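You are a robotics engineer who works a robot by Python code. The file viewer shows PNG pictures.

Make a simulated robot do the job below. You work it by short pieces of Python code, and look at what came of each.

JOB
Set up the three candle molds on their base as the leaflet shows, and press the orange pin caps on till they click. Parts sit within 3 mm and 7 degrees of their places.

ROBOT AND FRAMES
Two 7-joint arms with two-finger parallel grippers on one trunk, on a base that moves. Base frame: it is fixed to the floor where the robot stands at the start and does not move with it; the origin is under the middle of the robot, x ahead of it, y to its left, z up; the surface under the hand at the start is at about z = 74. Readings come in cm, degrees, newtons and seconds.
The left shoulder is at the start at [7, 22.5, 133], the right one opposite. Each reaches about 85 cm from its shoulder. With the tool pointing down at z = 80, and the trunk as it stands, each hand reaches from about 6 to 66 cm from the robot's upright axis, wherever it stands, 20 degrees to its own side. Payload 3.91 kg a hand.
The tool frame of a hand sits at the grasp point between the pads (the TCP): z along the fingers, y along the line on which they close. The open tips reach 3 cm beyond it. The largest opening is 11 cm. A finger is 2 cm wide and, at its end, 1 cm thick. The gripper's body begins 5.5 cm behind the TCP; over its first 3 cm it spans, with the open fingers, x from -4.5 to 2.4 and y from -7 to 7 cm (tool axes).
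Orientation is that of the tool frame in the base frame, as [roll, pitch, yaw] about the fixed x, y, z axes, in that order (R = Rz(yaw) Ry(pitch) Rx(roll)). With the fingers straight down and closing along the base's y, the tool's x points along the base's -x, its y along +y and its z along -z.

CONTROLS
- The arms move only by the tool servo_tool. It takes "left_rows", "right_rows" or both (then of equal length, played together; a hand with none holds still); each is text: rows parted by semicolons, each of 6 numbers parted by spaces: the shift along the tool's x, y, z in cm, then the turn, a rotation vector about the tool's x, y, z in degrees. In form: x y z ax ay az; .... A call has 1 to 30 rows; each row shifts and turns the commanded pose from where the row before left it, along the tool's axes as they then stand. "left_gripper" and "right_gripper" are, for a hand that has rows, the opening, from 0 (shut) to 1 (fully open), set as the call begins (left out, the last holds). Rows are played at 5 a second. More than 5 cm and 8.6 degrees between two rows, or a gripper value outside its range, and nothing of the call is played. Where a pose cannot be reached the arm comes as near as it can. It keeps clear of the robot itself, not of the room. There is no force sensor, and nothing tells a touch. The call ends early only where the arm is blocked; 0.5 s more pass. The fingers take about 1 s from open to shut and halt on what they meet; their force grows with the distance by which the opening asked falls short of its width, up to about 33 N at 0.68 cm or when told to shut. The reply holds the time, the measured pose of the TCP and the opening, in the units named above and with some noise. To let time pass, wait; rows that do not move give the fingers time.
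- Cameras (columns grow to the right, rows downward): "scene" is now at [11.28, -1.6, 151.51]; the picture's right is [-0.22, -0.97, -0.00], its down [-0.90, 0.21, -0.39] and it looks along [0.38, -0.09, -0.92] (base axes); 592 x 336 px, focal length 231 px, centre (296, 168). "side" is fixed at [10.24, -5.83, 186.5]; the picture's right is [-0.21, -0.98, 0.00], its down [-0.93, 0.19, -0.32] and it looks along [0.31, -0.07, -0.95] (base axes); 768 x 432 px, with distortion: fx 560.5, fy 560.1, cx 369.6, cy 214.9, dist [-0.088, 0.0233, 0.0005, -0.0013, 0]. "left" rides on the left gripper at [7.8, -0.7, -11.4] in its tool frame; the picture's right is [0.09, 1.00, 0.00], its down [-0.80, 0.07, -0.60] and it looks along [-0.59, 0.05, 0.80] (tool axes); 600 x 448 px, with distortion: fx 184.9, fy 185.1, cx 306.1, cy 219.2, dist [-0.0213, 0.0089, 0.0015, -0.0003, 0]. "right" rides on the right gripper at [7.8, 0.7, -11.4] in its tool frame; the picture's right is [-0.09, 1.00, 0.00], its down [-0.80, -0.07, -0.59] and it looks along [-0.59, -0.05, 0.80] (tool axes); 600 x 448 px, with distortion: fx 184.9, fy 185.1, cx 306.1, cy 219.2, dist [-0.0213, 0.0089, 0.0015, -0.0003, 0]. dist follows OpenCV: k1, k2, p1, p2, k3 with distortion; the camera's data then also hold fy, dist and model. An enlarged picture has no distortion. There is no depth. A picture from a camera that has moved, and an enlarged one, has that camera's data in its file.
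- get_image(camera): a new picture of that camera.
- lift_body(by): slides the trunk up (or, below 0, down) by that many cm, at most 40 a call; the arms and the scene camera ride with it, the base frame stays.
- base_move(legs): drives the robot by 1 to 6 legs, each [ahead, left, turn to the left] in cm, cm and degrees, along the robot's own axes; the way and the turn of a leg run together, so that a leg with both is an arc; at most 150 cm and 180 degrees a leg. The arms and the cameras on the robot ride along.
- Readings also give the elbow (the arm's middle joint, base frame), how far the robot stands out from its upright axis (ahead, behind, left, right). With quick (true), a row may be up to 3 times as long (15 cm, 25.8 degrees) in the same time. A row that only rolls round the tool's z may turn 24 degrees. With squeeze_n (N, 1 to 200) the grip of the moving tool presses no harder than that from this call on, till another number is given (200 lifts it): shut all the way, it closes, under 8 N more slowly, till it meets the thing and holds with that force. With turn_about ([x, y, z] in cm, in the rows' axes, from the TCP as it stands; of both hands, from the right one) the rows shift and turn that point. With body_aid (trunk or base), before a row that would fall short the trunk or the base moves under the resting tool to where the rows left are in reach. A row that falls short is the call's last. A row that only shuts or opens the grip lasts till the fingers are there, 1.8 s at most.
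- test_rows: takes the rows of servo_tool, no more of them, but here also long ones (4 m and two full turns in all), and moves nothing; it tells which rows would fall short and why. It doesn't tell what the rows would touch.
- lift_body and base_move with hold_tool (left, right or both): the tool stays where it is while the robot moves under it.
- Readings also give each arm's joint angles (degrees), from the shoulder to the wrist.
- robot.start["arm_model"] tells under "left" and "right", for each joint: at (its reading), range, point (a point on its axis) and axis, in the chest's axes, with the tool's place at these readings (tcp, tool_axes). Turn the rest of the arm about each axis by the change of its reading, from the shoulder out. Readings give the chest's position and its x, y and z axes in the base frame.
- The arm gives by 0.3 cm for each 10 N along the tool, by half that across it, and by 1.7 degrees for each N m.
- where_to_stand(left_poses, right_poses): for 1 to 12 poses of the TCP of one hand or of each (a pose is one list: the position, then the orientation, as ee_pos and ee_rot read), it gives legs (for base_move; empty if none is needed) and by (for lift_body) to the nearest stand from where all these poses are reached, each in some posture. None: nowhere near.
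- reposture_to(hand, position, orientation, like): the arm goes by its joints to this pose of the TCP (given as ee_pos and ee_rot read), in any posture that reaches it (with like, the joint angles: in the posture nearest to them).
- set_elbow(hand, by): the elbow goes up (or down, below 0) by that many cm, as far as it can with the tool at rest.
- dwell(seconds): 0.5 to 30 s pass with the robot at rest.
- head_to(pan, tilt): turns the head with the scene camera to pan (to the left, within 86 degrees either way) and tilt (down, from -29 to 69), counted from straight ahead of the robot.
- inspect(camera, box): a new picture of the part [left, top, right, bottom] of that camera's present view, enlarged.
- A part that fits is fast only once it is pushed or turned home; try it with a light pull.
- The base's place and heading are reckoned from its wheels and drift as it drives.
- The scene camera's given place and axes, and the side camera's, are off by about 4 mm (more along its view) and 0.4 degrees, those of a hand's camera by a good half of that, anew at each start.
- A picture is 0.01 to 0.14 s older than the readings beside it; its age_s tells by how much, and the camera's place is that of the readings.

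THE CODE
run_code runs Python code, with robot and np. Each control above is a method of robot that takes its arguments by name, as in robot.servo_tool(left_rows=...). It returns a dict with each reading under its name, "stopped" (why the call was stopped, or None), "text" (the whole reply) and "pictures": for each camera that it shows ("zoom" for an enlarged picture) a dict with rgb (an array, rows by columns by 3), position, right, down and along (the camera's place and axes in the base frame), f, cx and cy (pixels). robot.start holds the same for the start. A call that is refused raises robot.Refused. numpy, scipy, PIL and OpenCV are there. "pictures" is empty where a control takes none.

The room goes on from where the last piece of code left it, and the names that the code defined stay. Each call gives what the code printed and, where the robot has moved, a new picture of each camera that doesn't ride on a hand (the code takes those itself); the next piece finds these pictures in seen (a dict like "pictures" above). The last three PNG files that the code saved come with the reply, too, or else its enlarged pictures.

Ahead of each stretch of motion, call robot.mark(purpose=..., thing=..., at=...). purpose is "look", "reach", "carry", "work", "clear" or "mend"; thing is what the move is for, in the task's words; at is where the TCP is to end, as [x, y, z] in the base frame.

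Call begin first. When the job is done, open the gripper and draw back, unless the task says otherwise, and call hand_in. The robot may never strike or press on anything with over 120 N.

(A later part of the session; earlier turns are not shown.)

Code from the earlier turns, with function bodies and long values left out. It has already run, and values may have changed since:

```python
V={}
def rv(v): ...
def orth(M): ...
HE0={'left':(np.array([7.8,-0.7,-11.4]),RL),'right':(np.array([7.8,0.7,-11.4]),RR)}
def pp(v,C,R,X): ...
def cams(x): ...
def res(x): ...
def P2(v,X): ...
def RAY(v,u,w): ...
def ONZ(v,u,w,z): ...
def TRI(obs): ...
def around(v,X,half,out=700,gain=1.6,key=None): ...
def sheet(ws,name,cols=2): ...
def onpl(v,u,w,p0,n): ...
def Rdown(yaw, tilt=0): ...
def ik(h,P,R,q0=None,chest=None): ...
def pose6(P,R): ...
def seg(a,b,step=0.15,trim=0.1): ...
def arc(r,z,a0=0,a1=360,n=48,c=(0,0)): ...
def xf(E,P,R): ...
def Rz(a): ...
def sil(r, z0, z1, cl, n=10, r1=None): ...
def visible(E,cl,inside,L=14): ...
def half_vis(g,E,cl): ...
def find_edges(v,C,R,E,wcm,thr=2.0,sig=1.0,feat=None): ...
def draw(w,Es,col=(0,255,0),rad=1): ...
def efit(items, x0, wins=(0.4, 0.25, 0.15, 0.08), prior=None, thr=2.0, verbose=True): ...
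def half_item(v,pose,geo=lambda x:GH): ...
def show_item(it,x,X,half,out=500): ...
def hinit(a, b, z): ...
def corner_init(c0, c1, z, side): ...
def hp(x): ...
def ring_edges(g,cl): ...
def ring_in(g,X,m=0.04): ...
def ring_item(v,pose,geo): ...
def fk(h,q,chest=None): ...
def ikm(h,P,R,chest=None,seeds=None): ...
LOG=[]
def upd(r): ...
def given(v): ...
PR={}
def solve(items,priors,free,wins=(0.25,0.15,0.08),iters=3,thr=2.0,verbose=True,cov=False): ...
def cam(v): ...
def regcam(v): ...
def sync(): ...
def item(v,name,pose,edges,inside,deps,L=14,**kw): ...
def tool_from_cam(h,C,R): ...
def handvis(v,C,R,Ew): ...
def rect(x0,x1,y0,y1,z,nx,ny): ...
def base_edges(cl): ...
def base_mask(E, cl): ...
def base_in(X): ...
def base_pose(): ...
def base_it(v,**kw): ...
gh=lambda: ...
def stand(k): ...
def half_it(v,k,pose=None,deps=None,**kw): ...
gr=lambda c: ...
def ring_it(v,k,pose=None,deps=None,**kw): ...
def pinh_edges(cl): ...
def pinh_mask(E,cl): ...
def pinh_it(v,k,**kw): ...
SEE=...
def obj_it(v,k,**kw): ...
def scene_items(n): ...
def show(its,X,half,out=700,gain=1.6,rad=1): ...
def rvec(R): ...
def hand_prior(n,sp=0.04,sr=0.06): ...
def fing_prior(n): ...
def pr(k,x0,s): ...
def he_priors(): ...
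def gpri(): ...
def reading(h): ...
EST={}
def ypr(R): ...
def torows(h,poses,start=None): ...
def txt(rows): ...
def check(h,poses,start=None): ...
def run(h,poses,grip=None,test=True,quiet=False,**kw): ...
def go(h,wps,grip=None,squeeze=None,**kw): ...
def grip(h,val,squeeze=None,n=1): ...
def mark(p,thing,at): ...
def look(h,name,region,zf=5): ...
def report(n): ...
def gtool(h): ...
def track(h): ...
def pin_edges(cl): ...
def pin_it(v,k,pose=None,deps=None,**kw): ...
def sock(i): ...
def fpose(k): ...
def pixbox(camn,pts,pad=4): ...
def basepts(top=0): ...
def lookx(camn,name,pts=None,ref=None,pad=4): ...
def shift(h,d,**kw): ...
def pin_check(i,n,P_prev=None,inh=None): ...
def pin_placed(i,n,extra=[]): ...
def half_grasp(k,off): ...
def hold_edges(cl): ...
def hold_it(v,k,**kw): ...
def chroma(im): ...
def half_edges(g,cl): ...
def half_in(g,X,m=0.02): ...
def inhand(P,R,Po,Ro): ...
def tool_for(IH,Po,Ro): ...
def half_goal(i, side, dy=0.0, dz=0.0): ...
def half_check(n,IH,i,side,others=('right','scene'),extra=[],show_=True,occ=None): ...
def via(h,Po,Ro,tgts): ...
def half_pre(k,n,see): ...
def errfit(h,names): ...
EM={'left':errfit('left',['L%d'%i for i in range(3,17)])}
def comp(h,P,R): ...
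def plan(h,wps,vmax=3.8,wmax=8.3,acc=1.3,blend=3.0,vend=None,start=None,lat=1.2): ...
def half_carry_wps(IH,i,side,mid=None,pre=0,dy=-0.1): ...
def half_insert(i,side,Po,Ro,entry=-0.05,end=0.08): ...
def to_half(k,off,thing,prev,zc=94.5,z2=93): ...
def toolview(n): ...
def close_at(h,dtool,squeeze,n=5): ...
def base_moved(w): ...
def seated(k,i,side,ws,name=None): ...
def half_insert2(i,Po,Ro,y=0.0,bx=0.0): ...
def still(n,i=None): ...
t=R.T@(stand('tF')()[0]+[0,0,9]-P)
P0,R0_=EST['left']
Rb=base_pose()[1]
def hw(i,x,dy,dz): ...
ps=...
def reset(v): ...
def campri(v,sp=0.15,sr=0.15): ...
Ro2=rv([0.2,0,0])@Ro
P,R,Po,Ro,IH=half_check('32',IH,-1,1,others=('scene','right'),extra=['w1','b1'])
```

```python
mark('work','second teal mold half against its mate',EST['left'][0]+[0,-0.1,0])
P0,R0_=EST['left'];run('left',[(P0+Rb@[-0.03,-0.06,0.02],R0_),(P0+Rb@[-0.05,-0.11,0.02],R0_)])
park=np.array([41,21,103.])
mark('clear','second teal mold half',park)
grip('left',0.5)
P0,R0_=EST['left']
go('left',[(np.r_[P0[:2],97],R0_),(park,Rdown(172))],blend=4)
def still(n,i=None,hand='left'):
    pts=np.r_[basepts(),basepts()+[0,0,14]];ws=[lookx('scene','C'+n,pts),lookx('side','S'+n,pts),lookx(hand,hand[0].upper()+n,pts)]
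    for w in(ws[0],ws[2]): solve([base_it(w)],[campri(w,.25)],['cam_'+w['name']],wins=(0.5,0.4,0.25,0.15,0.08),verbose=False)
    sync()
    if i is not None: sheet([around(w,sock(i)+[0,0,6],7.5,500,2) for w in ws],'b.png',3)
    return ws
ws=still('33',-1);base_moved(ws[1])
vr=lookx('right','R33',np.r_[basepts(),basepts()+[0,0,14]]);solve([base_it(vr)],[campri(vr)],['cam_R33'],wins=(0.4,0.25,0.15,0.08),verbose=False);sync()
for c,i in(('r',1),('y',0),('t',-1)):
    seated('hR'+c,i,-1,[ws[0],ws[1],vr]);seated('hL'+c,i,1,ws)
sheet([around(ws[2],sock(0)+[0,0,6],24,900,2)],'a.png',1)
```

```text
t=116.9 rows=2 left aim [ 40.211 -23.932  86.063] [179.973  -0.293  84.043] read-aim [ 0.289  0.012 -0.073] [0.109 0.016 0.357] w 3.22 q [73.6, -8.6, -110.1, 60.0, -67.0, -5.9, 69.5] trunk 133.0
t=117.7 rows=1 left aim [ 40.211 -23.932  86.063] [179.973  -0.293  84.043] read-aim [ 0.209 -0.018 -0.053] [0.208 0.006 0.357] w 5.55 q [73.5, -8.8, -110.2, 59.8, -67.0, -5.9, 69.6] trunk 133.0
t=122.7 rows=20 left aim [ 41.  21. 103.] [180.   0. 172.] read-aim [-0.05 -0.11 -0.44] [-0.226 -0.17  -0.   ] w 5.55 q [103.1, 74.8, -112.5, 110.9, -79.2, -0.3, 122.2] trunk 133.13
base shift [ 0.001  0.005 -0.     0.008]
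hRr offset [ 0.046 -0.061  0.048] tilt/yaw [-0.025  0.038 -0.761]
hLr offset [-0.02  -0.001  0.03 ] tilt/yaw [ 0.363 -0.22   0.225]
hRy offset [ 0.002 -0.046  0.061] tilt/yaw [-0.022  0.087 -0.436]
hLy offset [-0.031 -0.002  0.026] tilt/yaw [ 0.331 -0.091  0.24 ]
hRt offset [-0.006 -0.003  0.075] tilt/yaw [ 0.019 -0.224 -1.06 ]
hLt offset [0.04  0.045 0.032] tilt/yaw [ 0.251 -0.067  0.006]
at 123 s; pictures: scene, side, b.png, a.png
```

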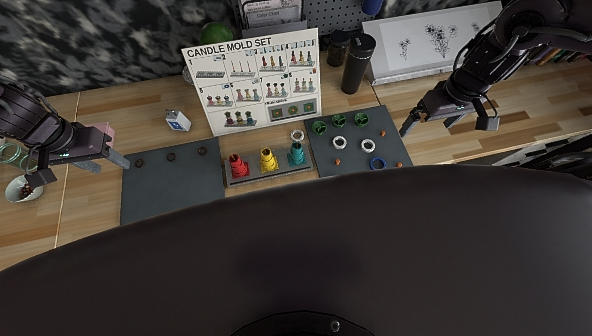

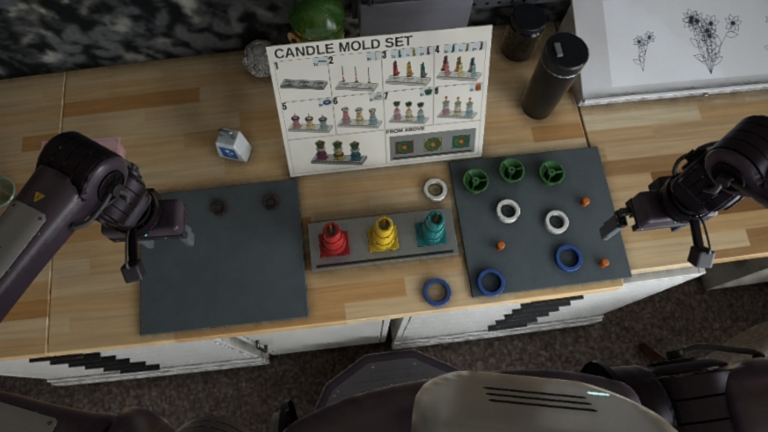

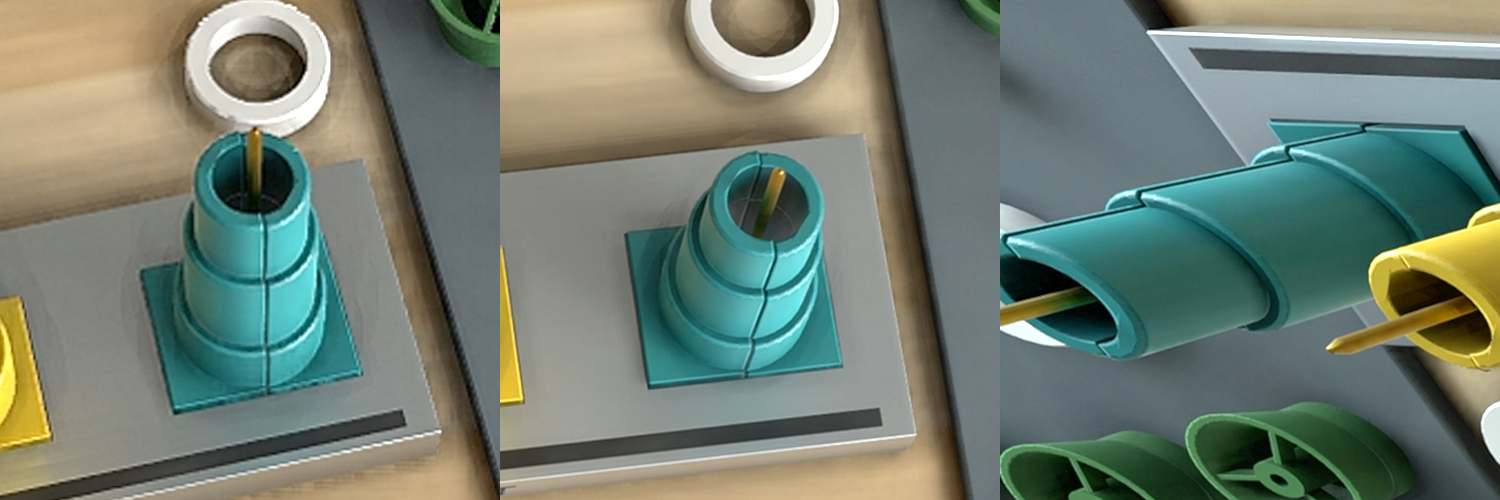

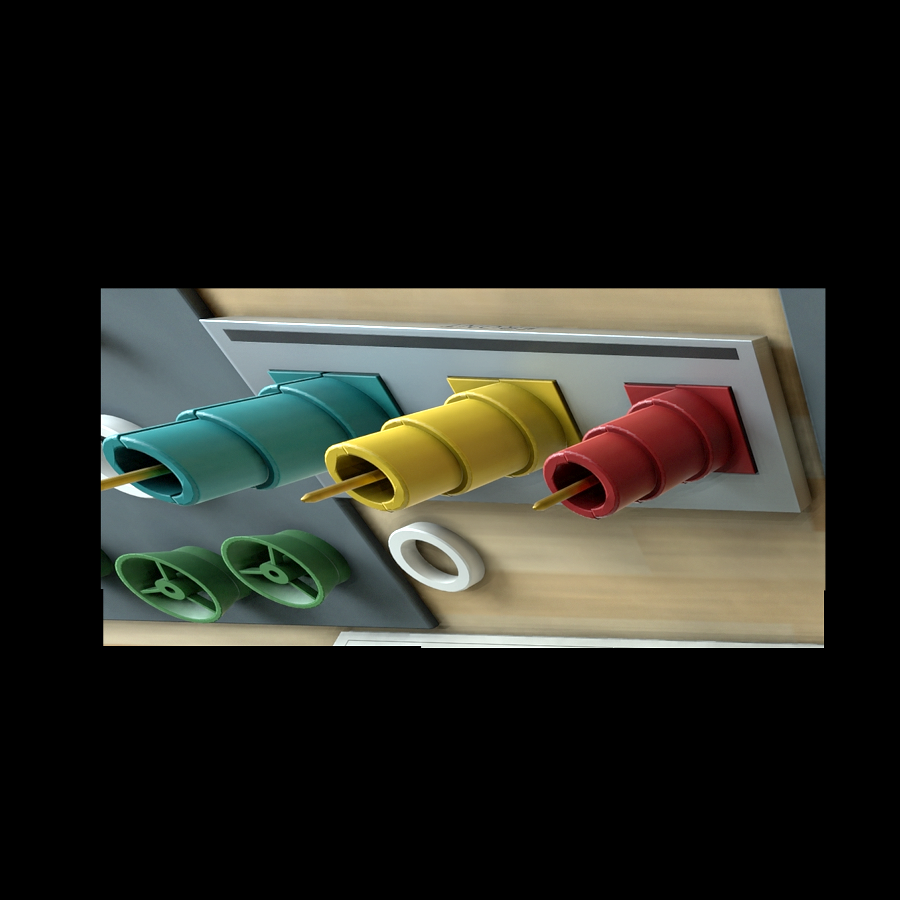

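```python
vr=look('right','R34',[240,50,600,260]);SEE['R34']='b1 b2 b3 w2 w3'
solve(scene_items('R34'),[campri(vr,.3)],['cam_R34'],wins=(0.4,0.25,0.15,0.08));sync()
EST['right']=report('R34');EM['right']=np.zeros(5)
TAU=28
def ring_tool(c,yaw,tilt=TAU):   # c: centre of the ring's underside
    R=Rdown(yaw,tilt);A=np.array(c)+Rz(yaw)@[-0.3,0,0.17];return A-R@[-1,0,3],R
def cen(k): return stand(k)()[0]
def trypath(h,wps,start=None):
    P,R=start or EST[h];rows=[]
    for p,r_ in wps: rows.append(np.r_[R.T@(p-P),rvec(R.T@r_)]);P,R=p,r_
    return robot.test_rows(**{h+'_rows':txt(rows)})['text']
for y in(10,35):
    g=ring_tool(cen('b1'),y);hi=(g[0]+[0,0,4],g[1]);print(g[0])
    seat=ring_tool(sock(1)+[0,0,3.45],0);top=(seat[0]+[0,0,12.5],seat[1])
    print(y,trypath('right',[([28,-40,95],Rdown(100,10)),hi,g,(g[0]+[0,0,15],g[1]),top,seat]))
    for k in('b1','b2','b3'): print(k,*ikm('right',*ring_tool(cen(k),y),None))
```

```text
R34base:380/0.13 R34b1:168/0.2 R34b2:162/0.14 R34b3:169/0.15 R34w2:108/0.21 R34w3:166/0.17
R34 tool [ 27.32  -53.889 103.6  ] [179.883  -0.349 175.083] | vs aim [ 0.152  0.241 -0.133] [-0.097  0.037  0.071] | vs given [ 0.111 -0.049 -0.255  0.016  0.027  0.002]
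[ 27.552 -23.442  77.032]
10 right hand would fall short: row 1, 2, 3, 4, 5, 6 (row 1: joint 1, 7 at its end (1 is at the shoulder); short by 7.4 cm and 34.0 degrees; another posture of the arm reaches the last pose; with body_aid the robot looks for a place from which the rows are in reach)
b1 [  18.785   43.626  -88.794  104.194   12.231  -52.725 -114.781] 3.258012211067609e-13 39.80624910889091
b2 [   9.805   60.207  -75.984  108.736    5.494  -40.041 -114.238] 2.6500741824424588e-14 35.2642736688707
b3 [  11.096   75.431  -71.525   97.999   -2.485  -14.967 -106.861] 4.574316900837832e-14 46.00080647211236
[ 27.689 -23.773  77.032]
35 right hand would fall short: row 1, 2, 3, 4, 5, 6 (row 1: joint 1, 7 at its end (1 is at the shoulder); short by 7.4 cm and 34.0 degrees; another posture of the arm reaches the last pose; with body_aid the robot looks for a place from which the rows are in reach)
b1 [  22.746   48.946  -87.357  104.428   -3.786  -37.828 -124.963] 2.5241638144766645e-14 39.57159287647397
b2 [  52.152   61.285 -122.     106.528    3.554  -24.028 -113.411] 1.1916638687439647e-13 24.99999999999973
b3 [  52.48    74.845 -117.23    92.126   -1.625    2.301 -118.745] 1.4465385039351078e-14 29.77029281092399
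at 123 s; pictures: scene, side, 909_zoom.png, 910_zoom.png, 911_zoom.png
```

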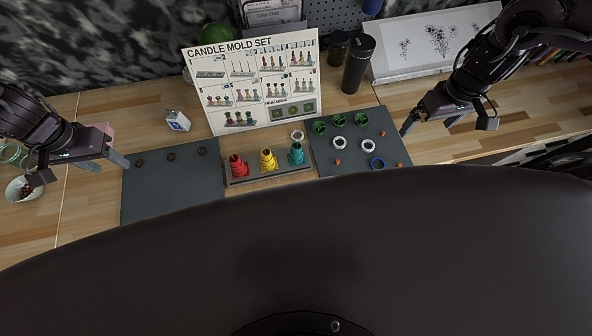

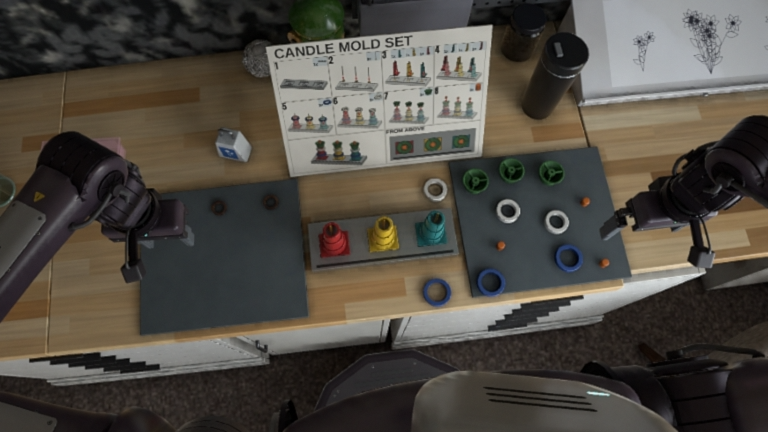

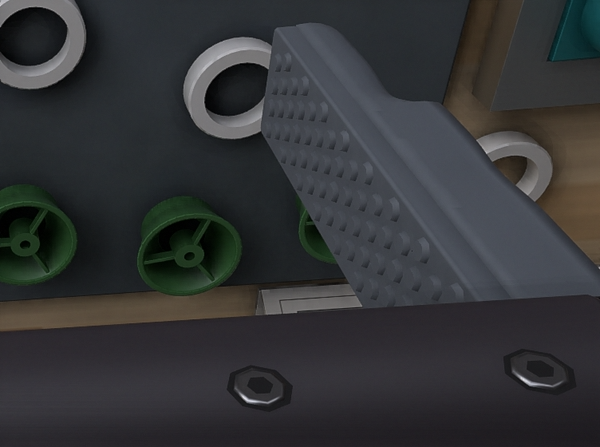

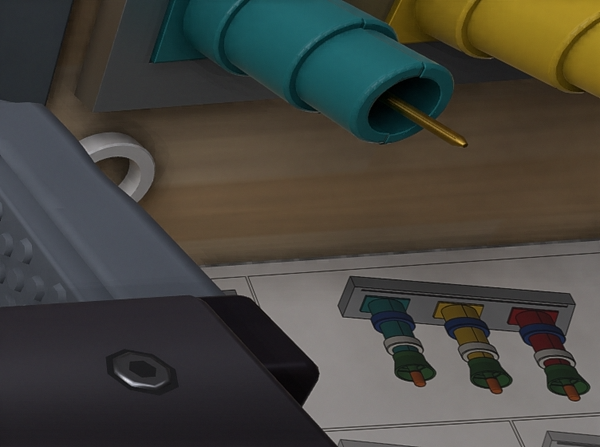

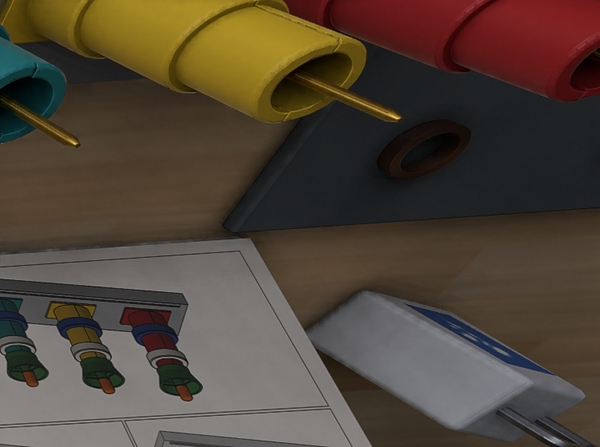

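```python
for y in(0,15):
    g=ring_tool(cen('b1'),y);hi=(g[0]+[0,0,4],g[1])
    seat=ring_tool(sock(1)+[0,0,3.45],0);top=(seat[0]+[0,0,12.5],seat[1])
    print(y,trypath('right',[([28,-40,95],Rdown(-90,10)),hi,g,(g[0]+[0,0,15],g[1]),top,seat,top,ring_tool(cen('b2')+[0,0,10],y),ring_tool(cen('b2'),y)]))
    print(g[0],ypr(g[1]))
    for k in('b1','b2'):
        q=ikm('right',*ring_tool(cen(k),y),None)[0];print(k,q,fk('right',q)[2][3:].round(1).tolist())
```

```text
0 right hand would fall short: row 2, 3, 4, 5, 6, 7, 8, 9 (row 2: joint 1, 2 at its end (1 is at the shoulder); short by 19.8 cm and 83.0 degrees; another posture of the arm reaches the last pose; with body_aid the robot looks for a place from which the rows are in reach)
[ 27.54  -23.299  77.032] [180. -28.   0.]
b1 [  50.001   34.668 -122.     103.591   -2.61   -61.096  -66.086] [[19.5, -51.7, 116.0], [19.3, -29.3, 98.3], [18.6, -23.3, 93.8], [21.2, -23.3, 89.0]]
b2 [  48.477   54.916 -122.     108.816   10.502  -48.803  -84.66 ] [[13.1, -59.1, 120.1], [16.3, -39.9, 99.2], [18.2, -34.3, 94.6], [20.8, -34.3, 89.7]]
15 right hand would fall short: row 2, 3, 4, 5, 6, 7, 8, 9 (row 2: joint 1, 2 at its end (1 is at the shoulder); short by 19.5 cm and 95.0 degrees; another posture of the arm reaches the last pose; with body_aid the robot looks for a place from which the rows are in reach)
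[ 27.568 -23.513  77.032] [180. -28.  15.]
b1 [  18.455   44.915  -87.426  104.523    9.093  -49.685 -117.476] [[7.5, -54.8, 111.8], [15.8, -31.9, 96.9], [19.0, -25.8, 93.8], [21.4, -25.2, 89.0]]
b2 [  48.113   58.72  -120.635  108.398    9.487  -37.976  -99.152] [[11.8, -60.2, 121.1], [16.4, -42.1, 99.5], [18.5, -36.8, 94.6], [21.0, -36.1, 89.7]]
at 123 s; pictures: scene, side
```

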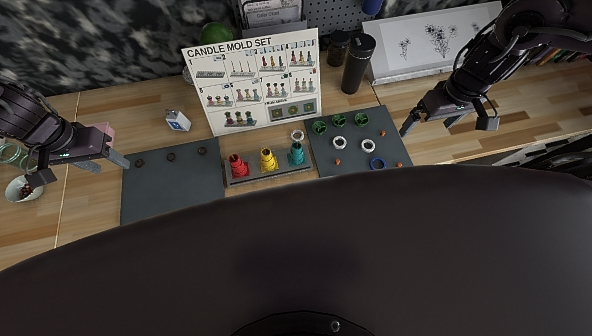

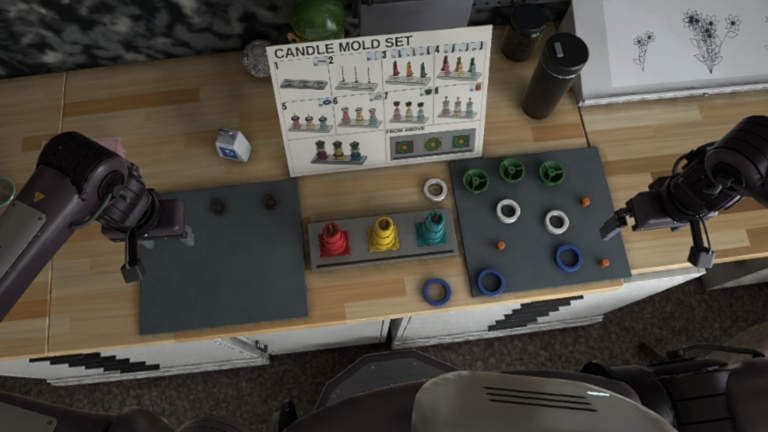

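```python
def tp(*w): print([ (np.round(p).tolist(),np.round(ypr(r_)).tolist()) for p,r_ in w],'->',trypath('right',list(w))[:230])
tp(([28,-40,95],Rdown(-90,0)),([28,-24,85],Rdown(0,0)))
tp(([28,-40,95],Rdown(-90,0)),([28,-24,85],Rdown(0,0)),([28,-24,81],Rdown(0,28)))
tp(([30,-52,95],Rdown(-90,0)),([29,-51.5,81],Rdown(0,28)),([29,-51.5,77.8],Rdown(0,28)))
tp(([33,-45,90],Rdown(-90,0)),([34,-40,85],Rdown(0,15)),([28,-34,81],Rdown(10,28)))
tp(([35,-45,95],Rdown(-90,0)),([40,-30,95],Rdown(0,15)),([40,-24.7,93],Rdown(0,28)),([40,-24.7,82],Rdown(0,28)))
print(LOG[-1]['text'])
```

```text
Traceback (most recent call last):
  File "code68", line 3, in <module>
    tp(([28,-40,95],Rdown(-90,0)),([28,-24,85],Rdown(0,0)))
    ~~^^^^^^^^^^^^^^^^^^^^^^^^^^^^^^^^^^^^^^^^^^^^^^^^^^^^^
  File "code68", line 2, in tp
    def tp(*w): print([ (np.round(p).tolist(),np.round(ypr(r_)).tolist()) for p,r_ in w],'->',trypath('right',list(w))[:230])
                                                                                              ~~~~~~~^^^^^^^^^^^^^^^^^
  File "code66", line 11, in trypath
    for p,r_ in wps: rows.append(np.r_[R.T@(p-P),rvec(R.T@r_)]);P,R=p,r_
                                            ~^~
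TypeError: unsupported operand type(s) for -: 'list' and 'list'
at 123 s; pictures: none, as the robot has not moved
```

```python
def tp(*w): w=[(np.array(p,float),r_) for p,r_ in w];print([ (np.round(p).tolist(),np.round(ypr(r_)).tolist()) for p,r_ in w],'->',trypath('right',w)[:230])
tp(([28,-40,95],Rdown(-90,0)),([28,-24,85],Rdown(0,0)))
tp(([28,-40,95],Rdown(-90,0)),([28,-24,85],Rdown(0,0)),([28,-24,81],Rdown(0,28)))
tp(([30,-52,95],Rdown(-90,0)),([29,-51.5,81],Rdown(0,28)),([29,-51.5,77.8],Rdown(0,28)))
tp(([33,-45,90],Rdown(-90,0)),([34,-40,85],Rdown(0,15)),([28,-34,81],Rdown(10,28)))
tp(([35,-45,95],Rdown(-90,0)),([40,-30,95],Rdown(0,15)),([40,-24.7,93],Rdown(0,28)),([40,-24.7,82],Rdown(0,28)))
print(LOG[-1]['text'])
```

```text
[([28.0, -40.0, 95.0], [180.0, 0.0, -90.0]), ([28.0, -24.0, 85.0], [180.0, 0.0, 0.0])] -> every row is in reach
[([28.0, -40.0, 95.0], [180.0, 0.0, -90.0]), ([28.0, -24.0, 85.0], [180.0, 0.0, 0.0]), ([28.0, -24.0, 81.0], [180.0, -28.0, 0.0])] -> every row is in reach
[([30.0, -52.0, 95.0], [180.0, 0.0, -90.0]), ([29.0, -52.0, 81.0], [180.0, -28.0, 0.0]), ([29.0, -52.0, 78.0], [180.0, -28.0, 0.0])] -> every row is in reach
[([33.0, -45.0, 90.0], [180.0, 0.0, -90.0]), ([34.0, -40.0, 85.0], [180.0, -15.0, 0.0]), ([28.0, -34.0, 81.0], [180.0, -28.0, 10.0])] -> every row is in reach
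[([35.0, -45.0, 95.0], [180.0, 0.0, -90.0]), ([40.0, -30.0, 95.0], [180.0, -15.0, 0.0]), ([40.0, -25.0, 93.0], [180.0, -28.0, 0.0]), ([40.0, -25.0, 82.0], [180.0, -28.0, 0.0])] -> right hand would fall short: row 2, 3, 4 (row 2: joint 1, 2 at its end (1 is at the shoulder); short by 5.2 cm and 29.0 degrees; another posture of the arm reaches the last pose; with body_aid the robot looks for a place from whic
time_s: 122.7
left_ee_pos: [40.95, 20.89, 102.56]
left_ee_rot: [-179.8, 0.2, 172.0]
left_grip_width: 5.55
left_joint angles: [103.1, 74.8, -112.5, 110.9, -79.2, -0.3, 122.2]
left_elbow: [17.95, 37.73, 134.45]
right_ee_pos: [27.35, -54.04, 103.81]
right_ee_rot: [179.9, -0.2, 175.0]
right_grip_width: 11.0
right_joint angles: [-0.4, 101.2, -12.2, 123.3, -73.3, 2.6, 122.6]
right_elbow: [1.29, -63.95, 138.48]
left joints allow a turn about the tool's z of: [290.0, -50.0]
trunk travel left (down, up): [-82.5, 11.5]
robot x, y, heading: [-3.21, -11.68, -4.9]
stands out: [46.2, 26.5, 58.1, 59.3]
chest position: [-2.61, -11.74, 133.13]
chest axes: [[0.9963, -0.0857, -0.0029], [0.0857, 0.9963, 0.0001], [0.0029, -0.0003, 1.0]]
head pan, tilt: [-12.9, 67.0]
at 123 s; pictures: scene, side
```

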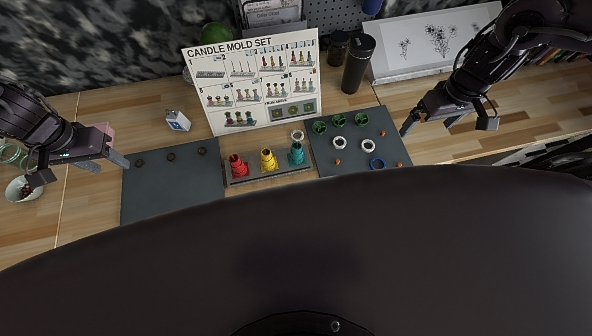

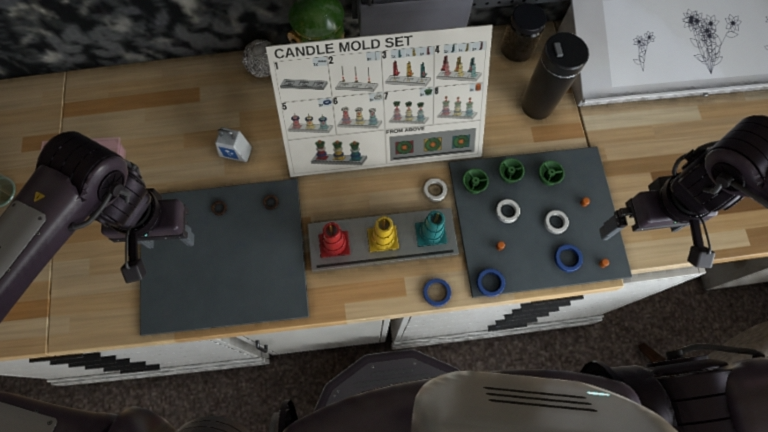

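```python
y=10
g=ring_tool(cen('b1'),y);hi=(g[0]+[0,0,3],g[1])
A=[(np.array([28.5,-47,90.]),Rdown(-100,0)),(np.array([27.5,-32,83.]),Rdown(-30,14)),hi]
def seq(k,i,yp=10,ys=0):
    g=ring_tool(cen(k),yp);seat=ring_tool(sock(i)+[0,0,3.45],ys);top=(seat[0]+[0,0,12.5],seat[1])
    return [(g[0]+[0,0,6],g[1]),g,(g[0]+[0,0,12],g[1]),top,seat,top]
print(trypath('right',A+seq('b1',1)+seq('b2',0)+seq('b3',-1)))
ps=plan('right',A,blend=[5,5],vmax=4.0,wmax=8.4);print(len(ps),check('right',ps))
print(np.array([np.r_[p,ypr(r_)] for p,r_ in ps]).round(1))
```

```text
every row is in reach
27 every row is in reach
[[  27.3  -53.8  103.4  179.9   -0.3  176.6]
 [  27.4  -53.4  102.7  179.9   -0.3 -179.3]
 [  27.5  -52.9  101.6  179.9   -0.3 -172.6]
 [  27.6  -52.2  100.3  179.9   -0.3 -164.3]
 [  27.7  -51.5   99.   179.9   -0.2 -156. ]
 [  27.8  -50.9   97.6  179.9   -0.2 -147.8]
 [  28.   -50.2   96.3  179.9   -0.1 -139.5]
 [  28.1  -49.5   95.   179.9   -0.1 -131.2]
 [  28.2  -48.9   93.7  179.9   -0.1 -122.9]
 [  28.3  -48.2   92.3  179.9   -0.  -114.7]
 [  28.4  -47.5   91.   180.    -0.  -106.4]
 [  28.4  -46.4   89.9  180.2   -0.3  -98.2]
 [  28.4  -44.9   89.   181.1   -1.8  -90.1]
 [  28.2  -43.1   88.2  181.7   -3.5  -82. ]
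 [  28.1  -41.4   87.4  182.1   -5.1  -74. ]
 [  28.   -39.6   86.6  182.2   -6.9  -65.9]
 [  27.9  -37.9   85.7  182.1   -8.6  -57.8]
 [  27.8  -36.1   84.9  181.8  -10.3  -49.6]
 [  27.7  -34.4   84.1  181.2  -11.9  -41.4]
 [  27.6  -32.7   83.3  180.4  -13.4  -33.2]
 [  27.5  -31.    82.7  180.5  -15.6  -25.3]
 [  27.5  -29.3   82.1  181.1  -18.4  -17.7]
 [  27.5  -27.6   81.5  181.3  -21.2  -10. ]
 [  27.5  -25.9   80.9  181.1  -24.    -2.1]
 [  27.5  -24.6   80.4  180.6  -26.2    4.5]
 [  27.6  -23.7   80.1  180.2  -27.5    8.5]
 [  27.6  -23.4   80.   180.   -28.    10. ]]
at 123 s; pictures: scene, side
```

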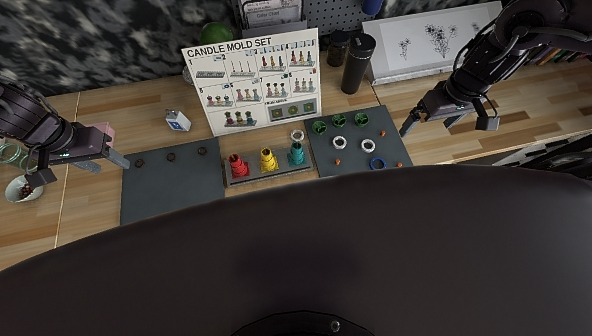

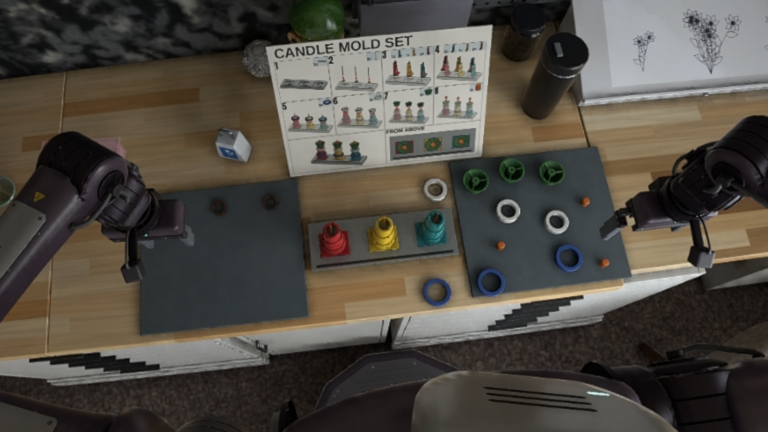

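```python
mark('reach','first blue ring',g[0])
run('right',ps,grip=0.66)
def rloc(n,see,region=(0,0,600,255),sp=.25):
    v=look('right','R'+n,list(region));reset(v)
    def mk(c):
        out=[]
        for s in see.split():
            if s=='base': out.append(base_it(v,occ=mold_in))
            elif s[0]=='h': out.append(half_it(v,s,fpose(s),[s],occ=lambda X:mold_in(X)|(X[...,2]<75.8),feat=chroma if c else None))
            else: out.append(obj_it(v,s))
        return out
    solve(mk(1),[campri(v,sp,.1)],['cam_R'+n],wins=(0.5,0.3,0.2),verbose=False)
    its=mk(0);solve(its,[campri(v,sp,.1)],['cam_R'+n],wins=(0.12,0.08,0.05));sync();P,R=report('R'+n)
    return v,its,P,R
def mold_in(X):
    P,R=base_pose();x=(X-P)@R;y=x[...,1]-np.clip(np.round(x[...,1]/10),-1,1)*10;r=np.hypot(x[...,0],y);z=x[...,2]+0.81
    return (z>0)&(((z<0.9)&(abs(x[...,0])<2.4)&(abs(y)<2.88))|((r>1.25)&(((z<3.2)&(r<2.25))|((z<7.2)&(r<1.9))|((z<10.3)&(r<1.55)))))
v,its,P,R=rloc('35','b1 b2 base')
print('ring in tool',R.T@(cen('b1')-P),'wanted',g[1].T@(cen('b1')-g[0]))
sheet([show(its,cen('b1')+[4,0,0],16,900)],'a.png',1)
```

```text
t=130.3 rows=27 right aim [ 27.552 -23.442  80.032] [180. -28.  10.] read-aim [-0.102 -0.158  0.218] [ 0.174  0.03  -0.306] w 7.3 q [52.2, 41.8, -121.7, 112.2, 1.0, -58.4, -80.5] trunk 132.94
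R35b1:156/0.06 R35b2:87/0.09 R35base:308/0.06
R35 tool [ 27.427 -23.629  80.092] [180.029 -28.3     9.652] | vs aim [-0.126 -0.187  0.059] [ 0.076 -0.291 -0.335] | vs given [ 0.159 -0.052 -0.12  -0.092 -0.215  0.005]
ring in tool [-2.146 -0.165  6.054] wanted [-0.815 -0.     3.291]
at 130 s; pictures: scene, side, a.png
```

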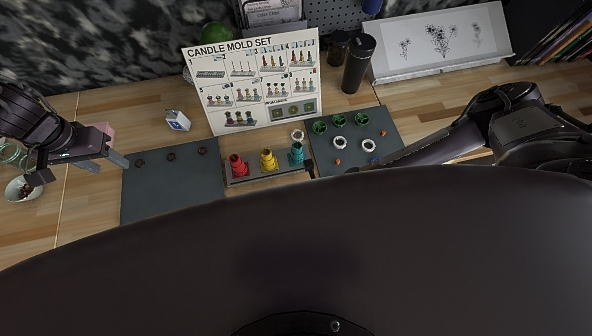

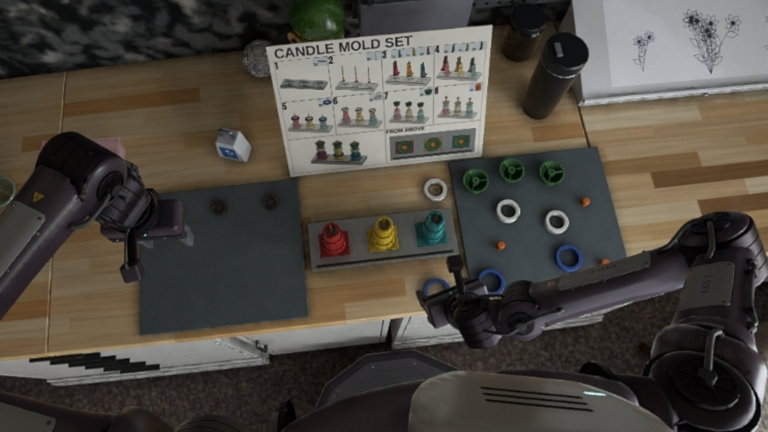

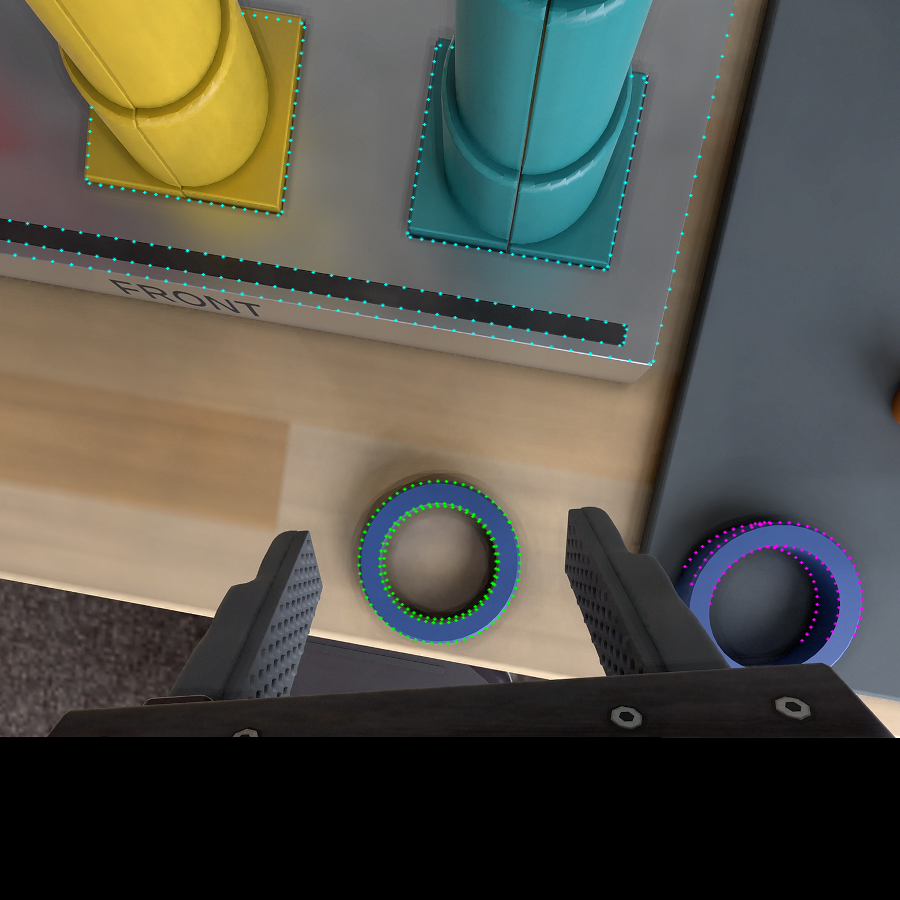

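```python
EST['right']=(P,R)
for n in('R35',): V[n]['aim']=EST['right']
go('right',[g],vend=(0.5,0.3))
v,its,P,R=rloc('36','b1 b2 base')
print('ring in tool',R.T@(cen('b1')-P),'lowest corner above table',(P+R@[-1,0,3])[2]-PR['zs'][0])
ws=[]
for n in('R0','R36'):
    vv=toolview(n);w=vv['state']['right_grip_width']/2
    for s in(-1,1): ws.append(draw(around(vv,[0.94,s*(w+.08),3],0.9,350,gain=2.2),np.array([[0.94,s*(w+.08),3,0,0,0]]),rad=1.5))
sheet(ws,'b.png',4)
sheet([show(its,cen('b1'),6,700)],'a.png',1)
```

```text
t=131.5 rows=4 right aim [ 27.552 -23.442  77.032] [180. -28.  10.] read-aim [-0.002  0.102  0.198] [0.  0.  0.1] w 7.3 q [50.3, 38.1, -123.5, 105.8, 4.1, -55.7, -81.0] trunk 132.93
R36b1:156/0.06 R36b2:91/0.12 R36base:274/0.06
R36 tool [ 27.513 -23.381  76.985] [179.933 -28.207  10.168] | vs aim [-0.04   0.062 -0.047] [-0.022 -0.215  0.136] | vs given [ 0.06  -0.048 -0.183 -0.066 -0.058 -0.075]
ring in tool [-0.78   0.067  3.26 ] lowest corner above table 0.1252250046766079
at 132 s; pictures: scene, side, b.png, a.png
```

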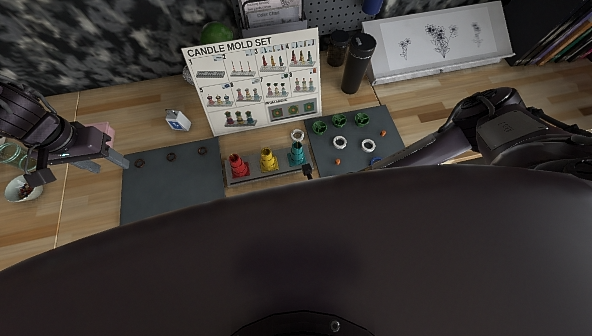

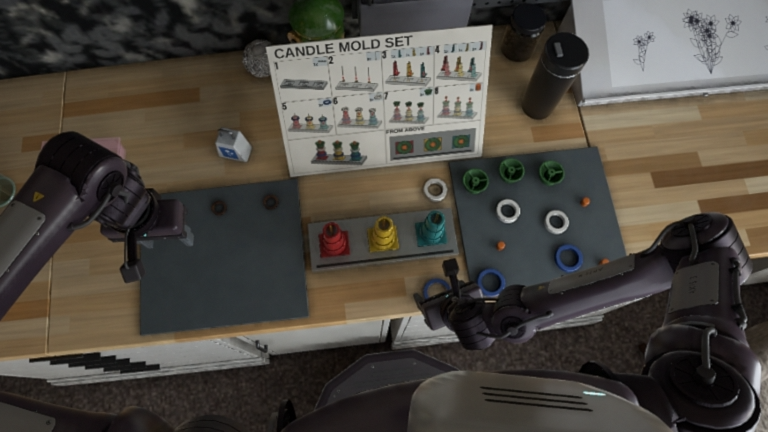

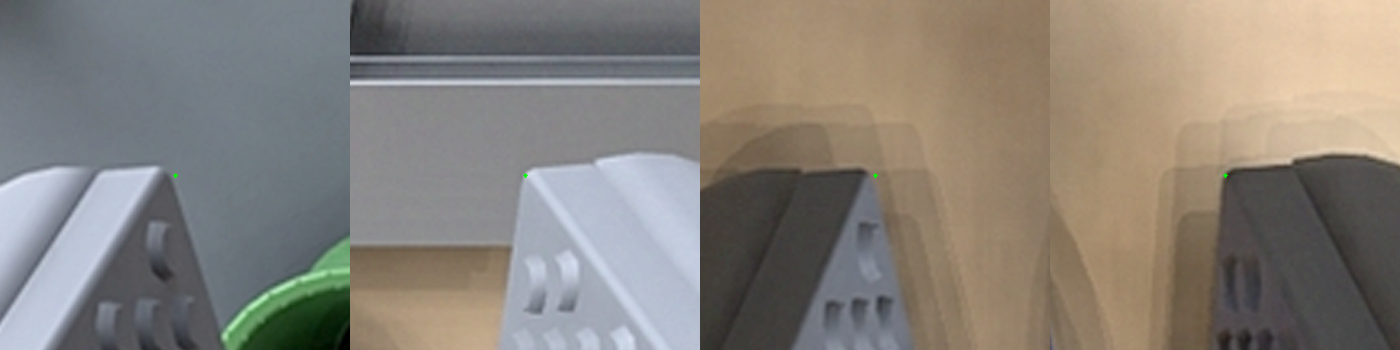

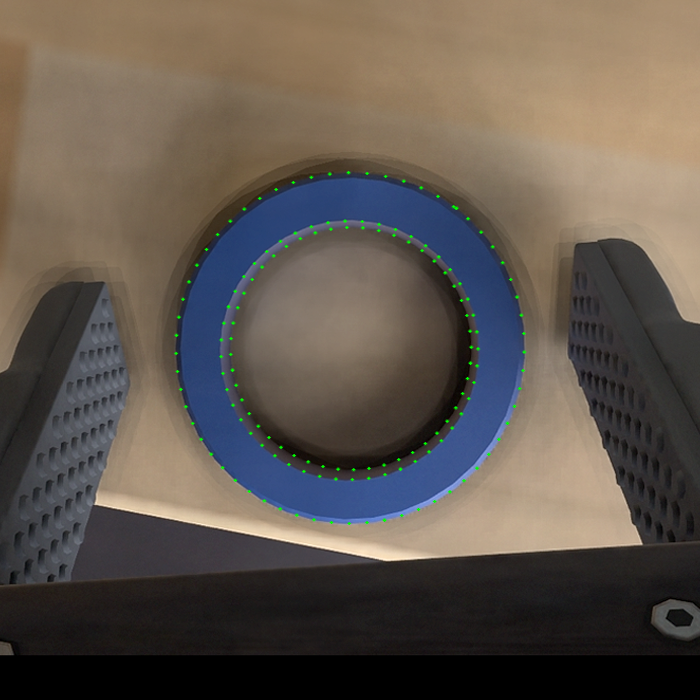

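```python
def hpose(k): return fpose(k)()
def mold_axis(i,z):
    c='ryt'[1-i];pts=[]
    for s in'RL':
        P_,R__=hpose('h'+s+c);pts.append(P_+R__@[0,0,z])
    p=np.mean(pts,0);p[2]=sock(i)[2]+0.03+z;return p
print([mold_axis(i,7.5)-sock(i) for i in(1,0,-1)])
def held_tool(IH,c,yaw):  # ring upright at c, hand at that yaw
    R=IH[1].T;R=Rz(yaw-ypr(R)[2])@R;return np.array(c)-R@IH[0],R
grip('right',0.0,squeeze=15)
IH=inhand(P,R,cen('b1'),np.eye(3));IH[0][1]=0.0
def ring_carry(IH,i,yaw,zh,mids,thing,zseat,top=91.0):
    P0,R0_=EST['right'];c=mold_axis(i,zh)
    mark('carry',thing,held_tool(IH,mold_axis(i,zseat),yaw)[0])
    wps=[(P0+[0,0,3.5],R0_)]+[held_tool(IH,m,y) for m,y in mids]+[comp('right',*held_tool(IH,np.r_[c[:2],top],yaw)),comp('right',*held_tool(IH,c,yaw))]
    ps=plan('right',wps,blend=[3]+[5]*len(mids)+[2.0],vend=(0.6,0.6))
    print(np.array([p+r_@IH[0] for p,r_ in ps]).round(1).tolist());return ps
ps=ring_carry(IH,1,0,7.95,[([31,-14,91],5)],'first blue ring onto the red mold',3.45)
v=look('right','R37',[200,130,420,255]);v['C'],v['R']=V['R36']['C'],V['R36']['R'];regcam(v)
sheet([show([ring_it(v,'b1')],cen('b1'),5,600)],'a.png',1)
```

```text
[array([-0.002, -0.054,  7.53 ]), array([-0.017, -0.043,  7.53 ]), array([-0.   ,  0.002,  7.53 ])]
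t=133.4 rows=1 right aim [ 27.552 -23.442  77.032] [180. -28.  10.] read-aim [0.018 0.102 0.248] [-0.348 -0.062  0.012] w 5.49 q [50.3, 37.9, -123.3, 105.8, 3.8, -56.3, -81.0] trunk 132.94
[[28.4, -23.3, 74.5], [28.4, -23.1, 76.3], [28.7, -22.0, 79.1], [29.3, -20.1, 82.0], [29.9, -18.1, 85.0], [30.5, -16.1, 87.9], [31.6, -14.1, 89.8], [33.4, -12.1, 90.8], [35.9, -9.9, 91.0], [38.7, -7.6, 91.0], [40.6, -6.0, 91.0], [41.7, -5.2, 90.5], [42.1, -4.9, 89.1], [42.1, -4.8, 86.5], [42.1, -4.8, 84.4], [42.1, -4.8, 83.5], [42.1, -4.8, 83.0]]
at 133 s; pictures: scene, side, a.png
```

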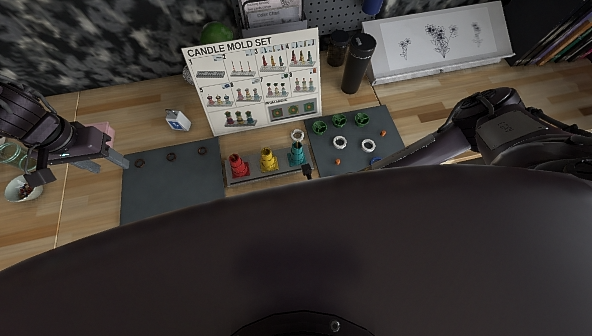

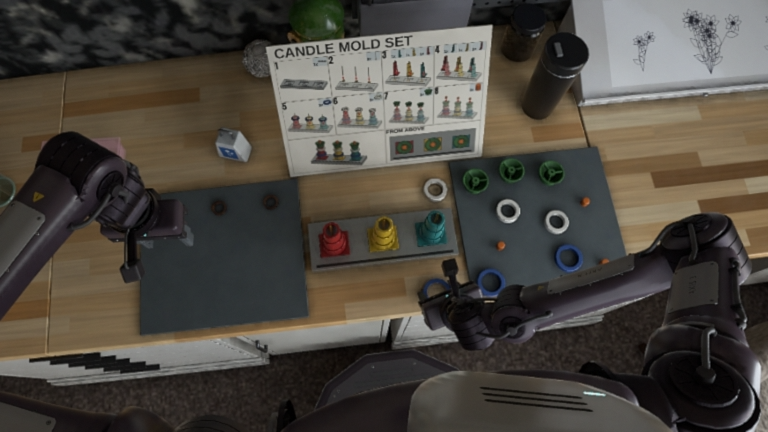

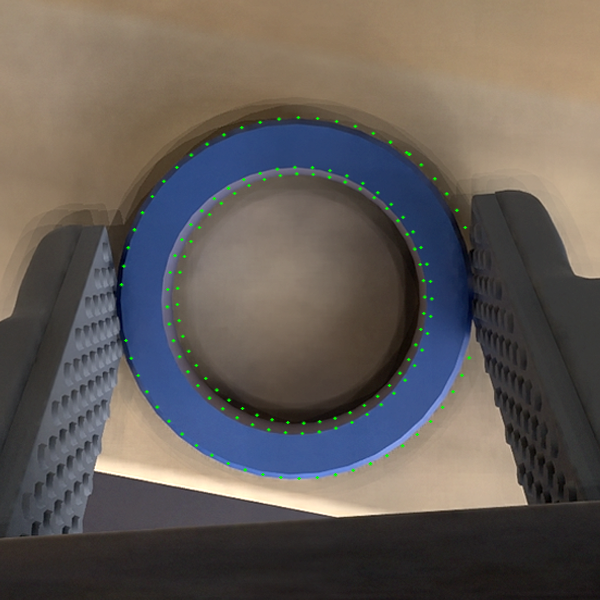

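```python
ps=ring_carry(IH,1,0,11.1,[([31,-14,91],5)],'first blue ring onto the red mold',3.45)
run('right',ps)
def top_it(v,i,**kw):
    # rims of the mold's top, as two half circles
    c='ryt'[1-i]
    def ed(cl): g=gh();return np.vstack([arc(g['ri'],g['z3'],-80,80,24),arc(g['r3']-g['ch'],g['z3'],-80,80,24)])
    return [item(v,'top'+s,fpose('h'+s+c),ed,None,['h'+s+c],**kw) for s in 'RL']
def ring_check(n,k,IH,i,zs,see='base',hand=True):
    v,its,P,R=rloc(n,see)
    ws=still(n,None,'left')
    Po=P+R@IH[0];Ro=R@IH[1];x0=np.r_[Po,rvec(Ro@Rz(-ypr(Ro)[2]))[:2],0];PR['o']=x0.copy()
    ri=[ring_it(w,k,fpose('o'),['o'],occ=(mold_in if w is not v or True else None),wt=1 if w is v else .25) for w in [v,ws[0],ws[2]]]
    solve(ri,[pr('o',x0,[.3,.3,.15,3,3,.01])],['o'],wins=(0.3,0.2,0.12,0.07,0.05))
    Po,Ro=fpose('o')();IH2=inhand(P,R,Po,Ro);IH2=(IH2[0],IH[1])
    z=Po[2]-sock(i)[2]-0.03
    print('ring - axis',(Po-mold_axis(i,z))[:2],'height over seat',round(z-zs,3),'tilt',PR['o'][3:5],'slip',IH2[0]-IH[0])
    sheet([show([ri[0]]+top_it(v,i),Po+[0,0,.6],4.2,500,gain=2)]+[show([it],Po+[0,0,.6],5.5,500,gain=2) for it in ri[1:]],'a.png',3)
    return P,R,Po,Ro,IH2
P,R,Po,Ro,IH=ring_check('38','b1',IH,1,3.43,'base hRy hLy')
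```

```text
[[28.4, -23.3, 74.4], [28.4, -23.1, 76.2], [28.7, -22.1, 79.0], [29.3, -20.2, 81.8], [29.8, -18.2, 84.8], [30.4, -16.2, 87.7], [31.4, -14.3, 89.7], [33.1, -12.4, 90.8], [35.6, -10.2, 91.0], [38.3, -7.9, 91.0], [40.4, -6.2, 91.0], [41.6, -5.3, 90.6], [42.0, -4.9, 89.4], [42.1, -4.9, 87.5], [42.1, -4.9, 86.6], [42.1, -4.9, 86.2]]
t=137.0 rows=16 right aim [41.198 -4.855 89.399] [179.933 -28.207   0.   ] read-aim [0.052 0.115 0.141] [-0.029 -0.093  0.184] w 5.49 q [33.4, 5.4, -69.6, 87.0, -40.6, -78.7, -74.6] trunk 133.03
R38base:120/0.07 R38hRy:170/0.2 R38hLy:228/0.08
R38 tool [41.139 -4.772 89.394] [179.818 -28.612   0.294] | vs aim [-0.059  0.083 -0.005] [-0.1   -0.405  0.239] | vs given [ 0.135  0.003 -0.134  0.004 -0.148 -0.037]
R38b1:146/0.04 C38b1:88/0.62 L38b1:111/0.43
ring - axis [-0.043  0.096] height over seat 7.66 tilt [-0.082 -0.441] slip [-0.012 -0.016  0.007]
at 137 s; pictures: scene, side, a.png
```

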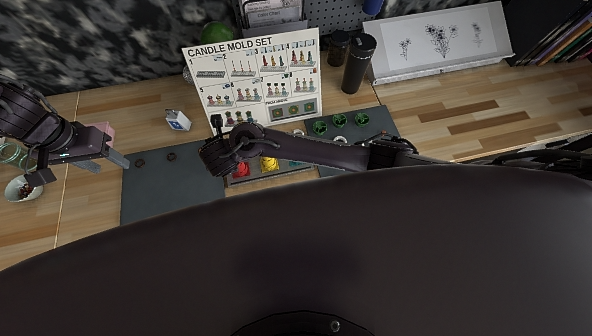

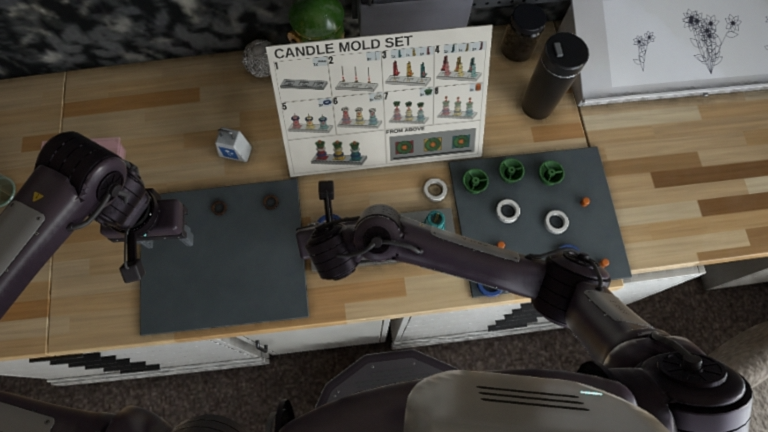

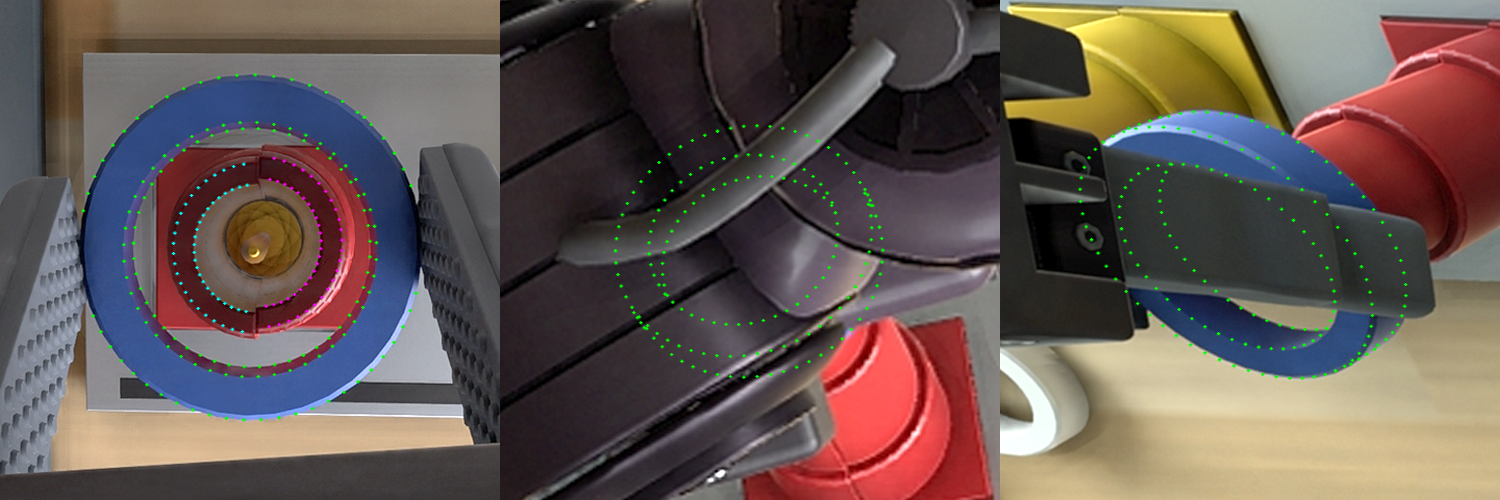

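```python
def ring_down(Po,Ro,i,zs,hs,tiltfix=0.7):
    Rt=rv(-tiltfix*np.r_[PR['o'][3:5],0])@Ro
    run('right',via('right',Po,Ro,[(mold_axis(i,zs+h_),Rt) for h_ in hs]))
ring_down(Po,Ro,1,3.43,[7.1,5.9,4.8,4.25,3.9,3.4,2.5,1.4,0.6,0.2,0.03])
P,R,Po,Ro,IH=ring_check('39','b1',IH,1,3.43,'base hRy hLy')
```

```text
t=139.6 rows=11 right aim [41.27  -4.932 81.773] [179.998 -27.899  -0.03 ] read-aim [-0.06   0.192  0.317] [0.002 0.099 0.232] w 5.49 q [38.4, 4.7, -83.6, 75.4, -29.2, -66.6, -73.3] trunk 133.03
R39base:116/0.08 R39hRy:127/0.18 R39hLy:236/0.08
R39 tool [41.204 -4.808 81.809] [179.929 -28.089   0.328] | vs aim [-0.066  0.123  0.036] [-0.06  -0.19   0.326] | vs given [ 0.023 -0.111 -0.248 -0.048 -0.263  0.128]
R39b1:46/0.18 C39b1:75/0.7 L39b1:60/0.33
ring - axis [-0.167  0.095] height over seat 0.131 tilt [-1.571  5.886] slip [-0.1   -0.051 -0.126]
at 140 s; pictures: scene, side, a.png
```

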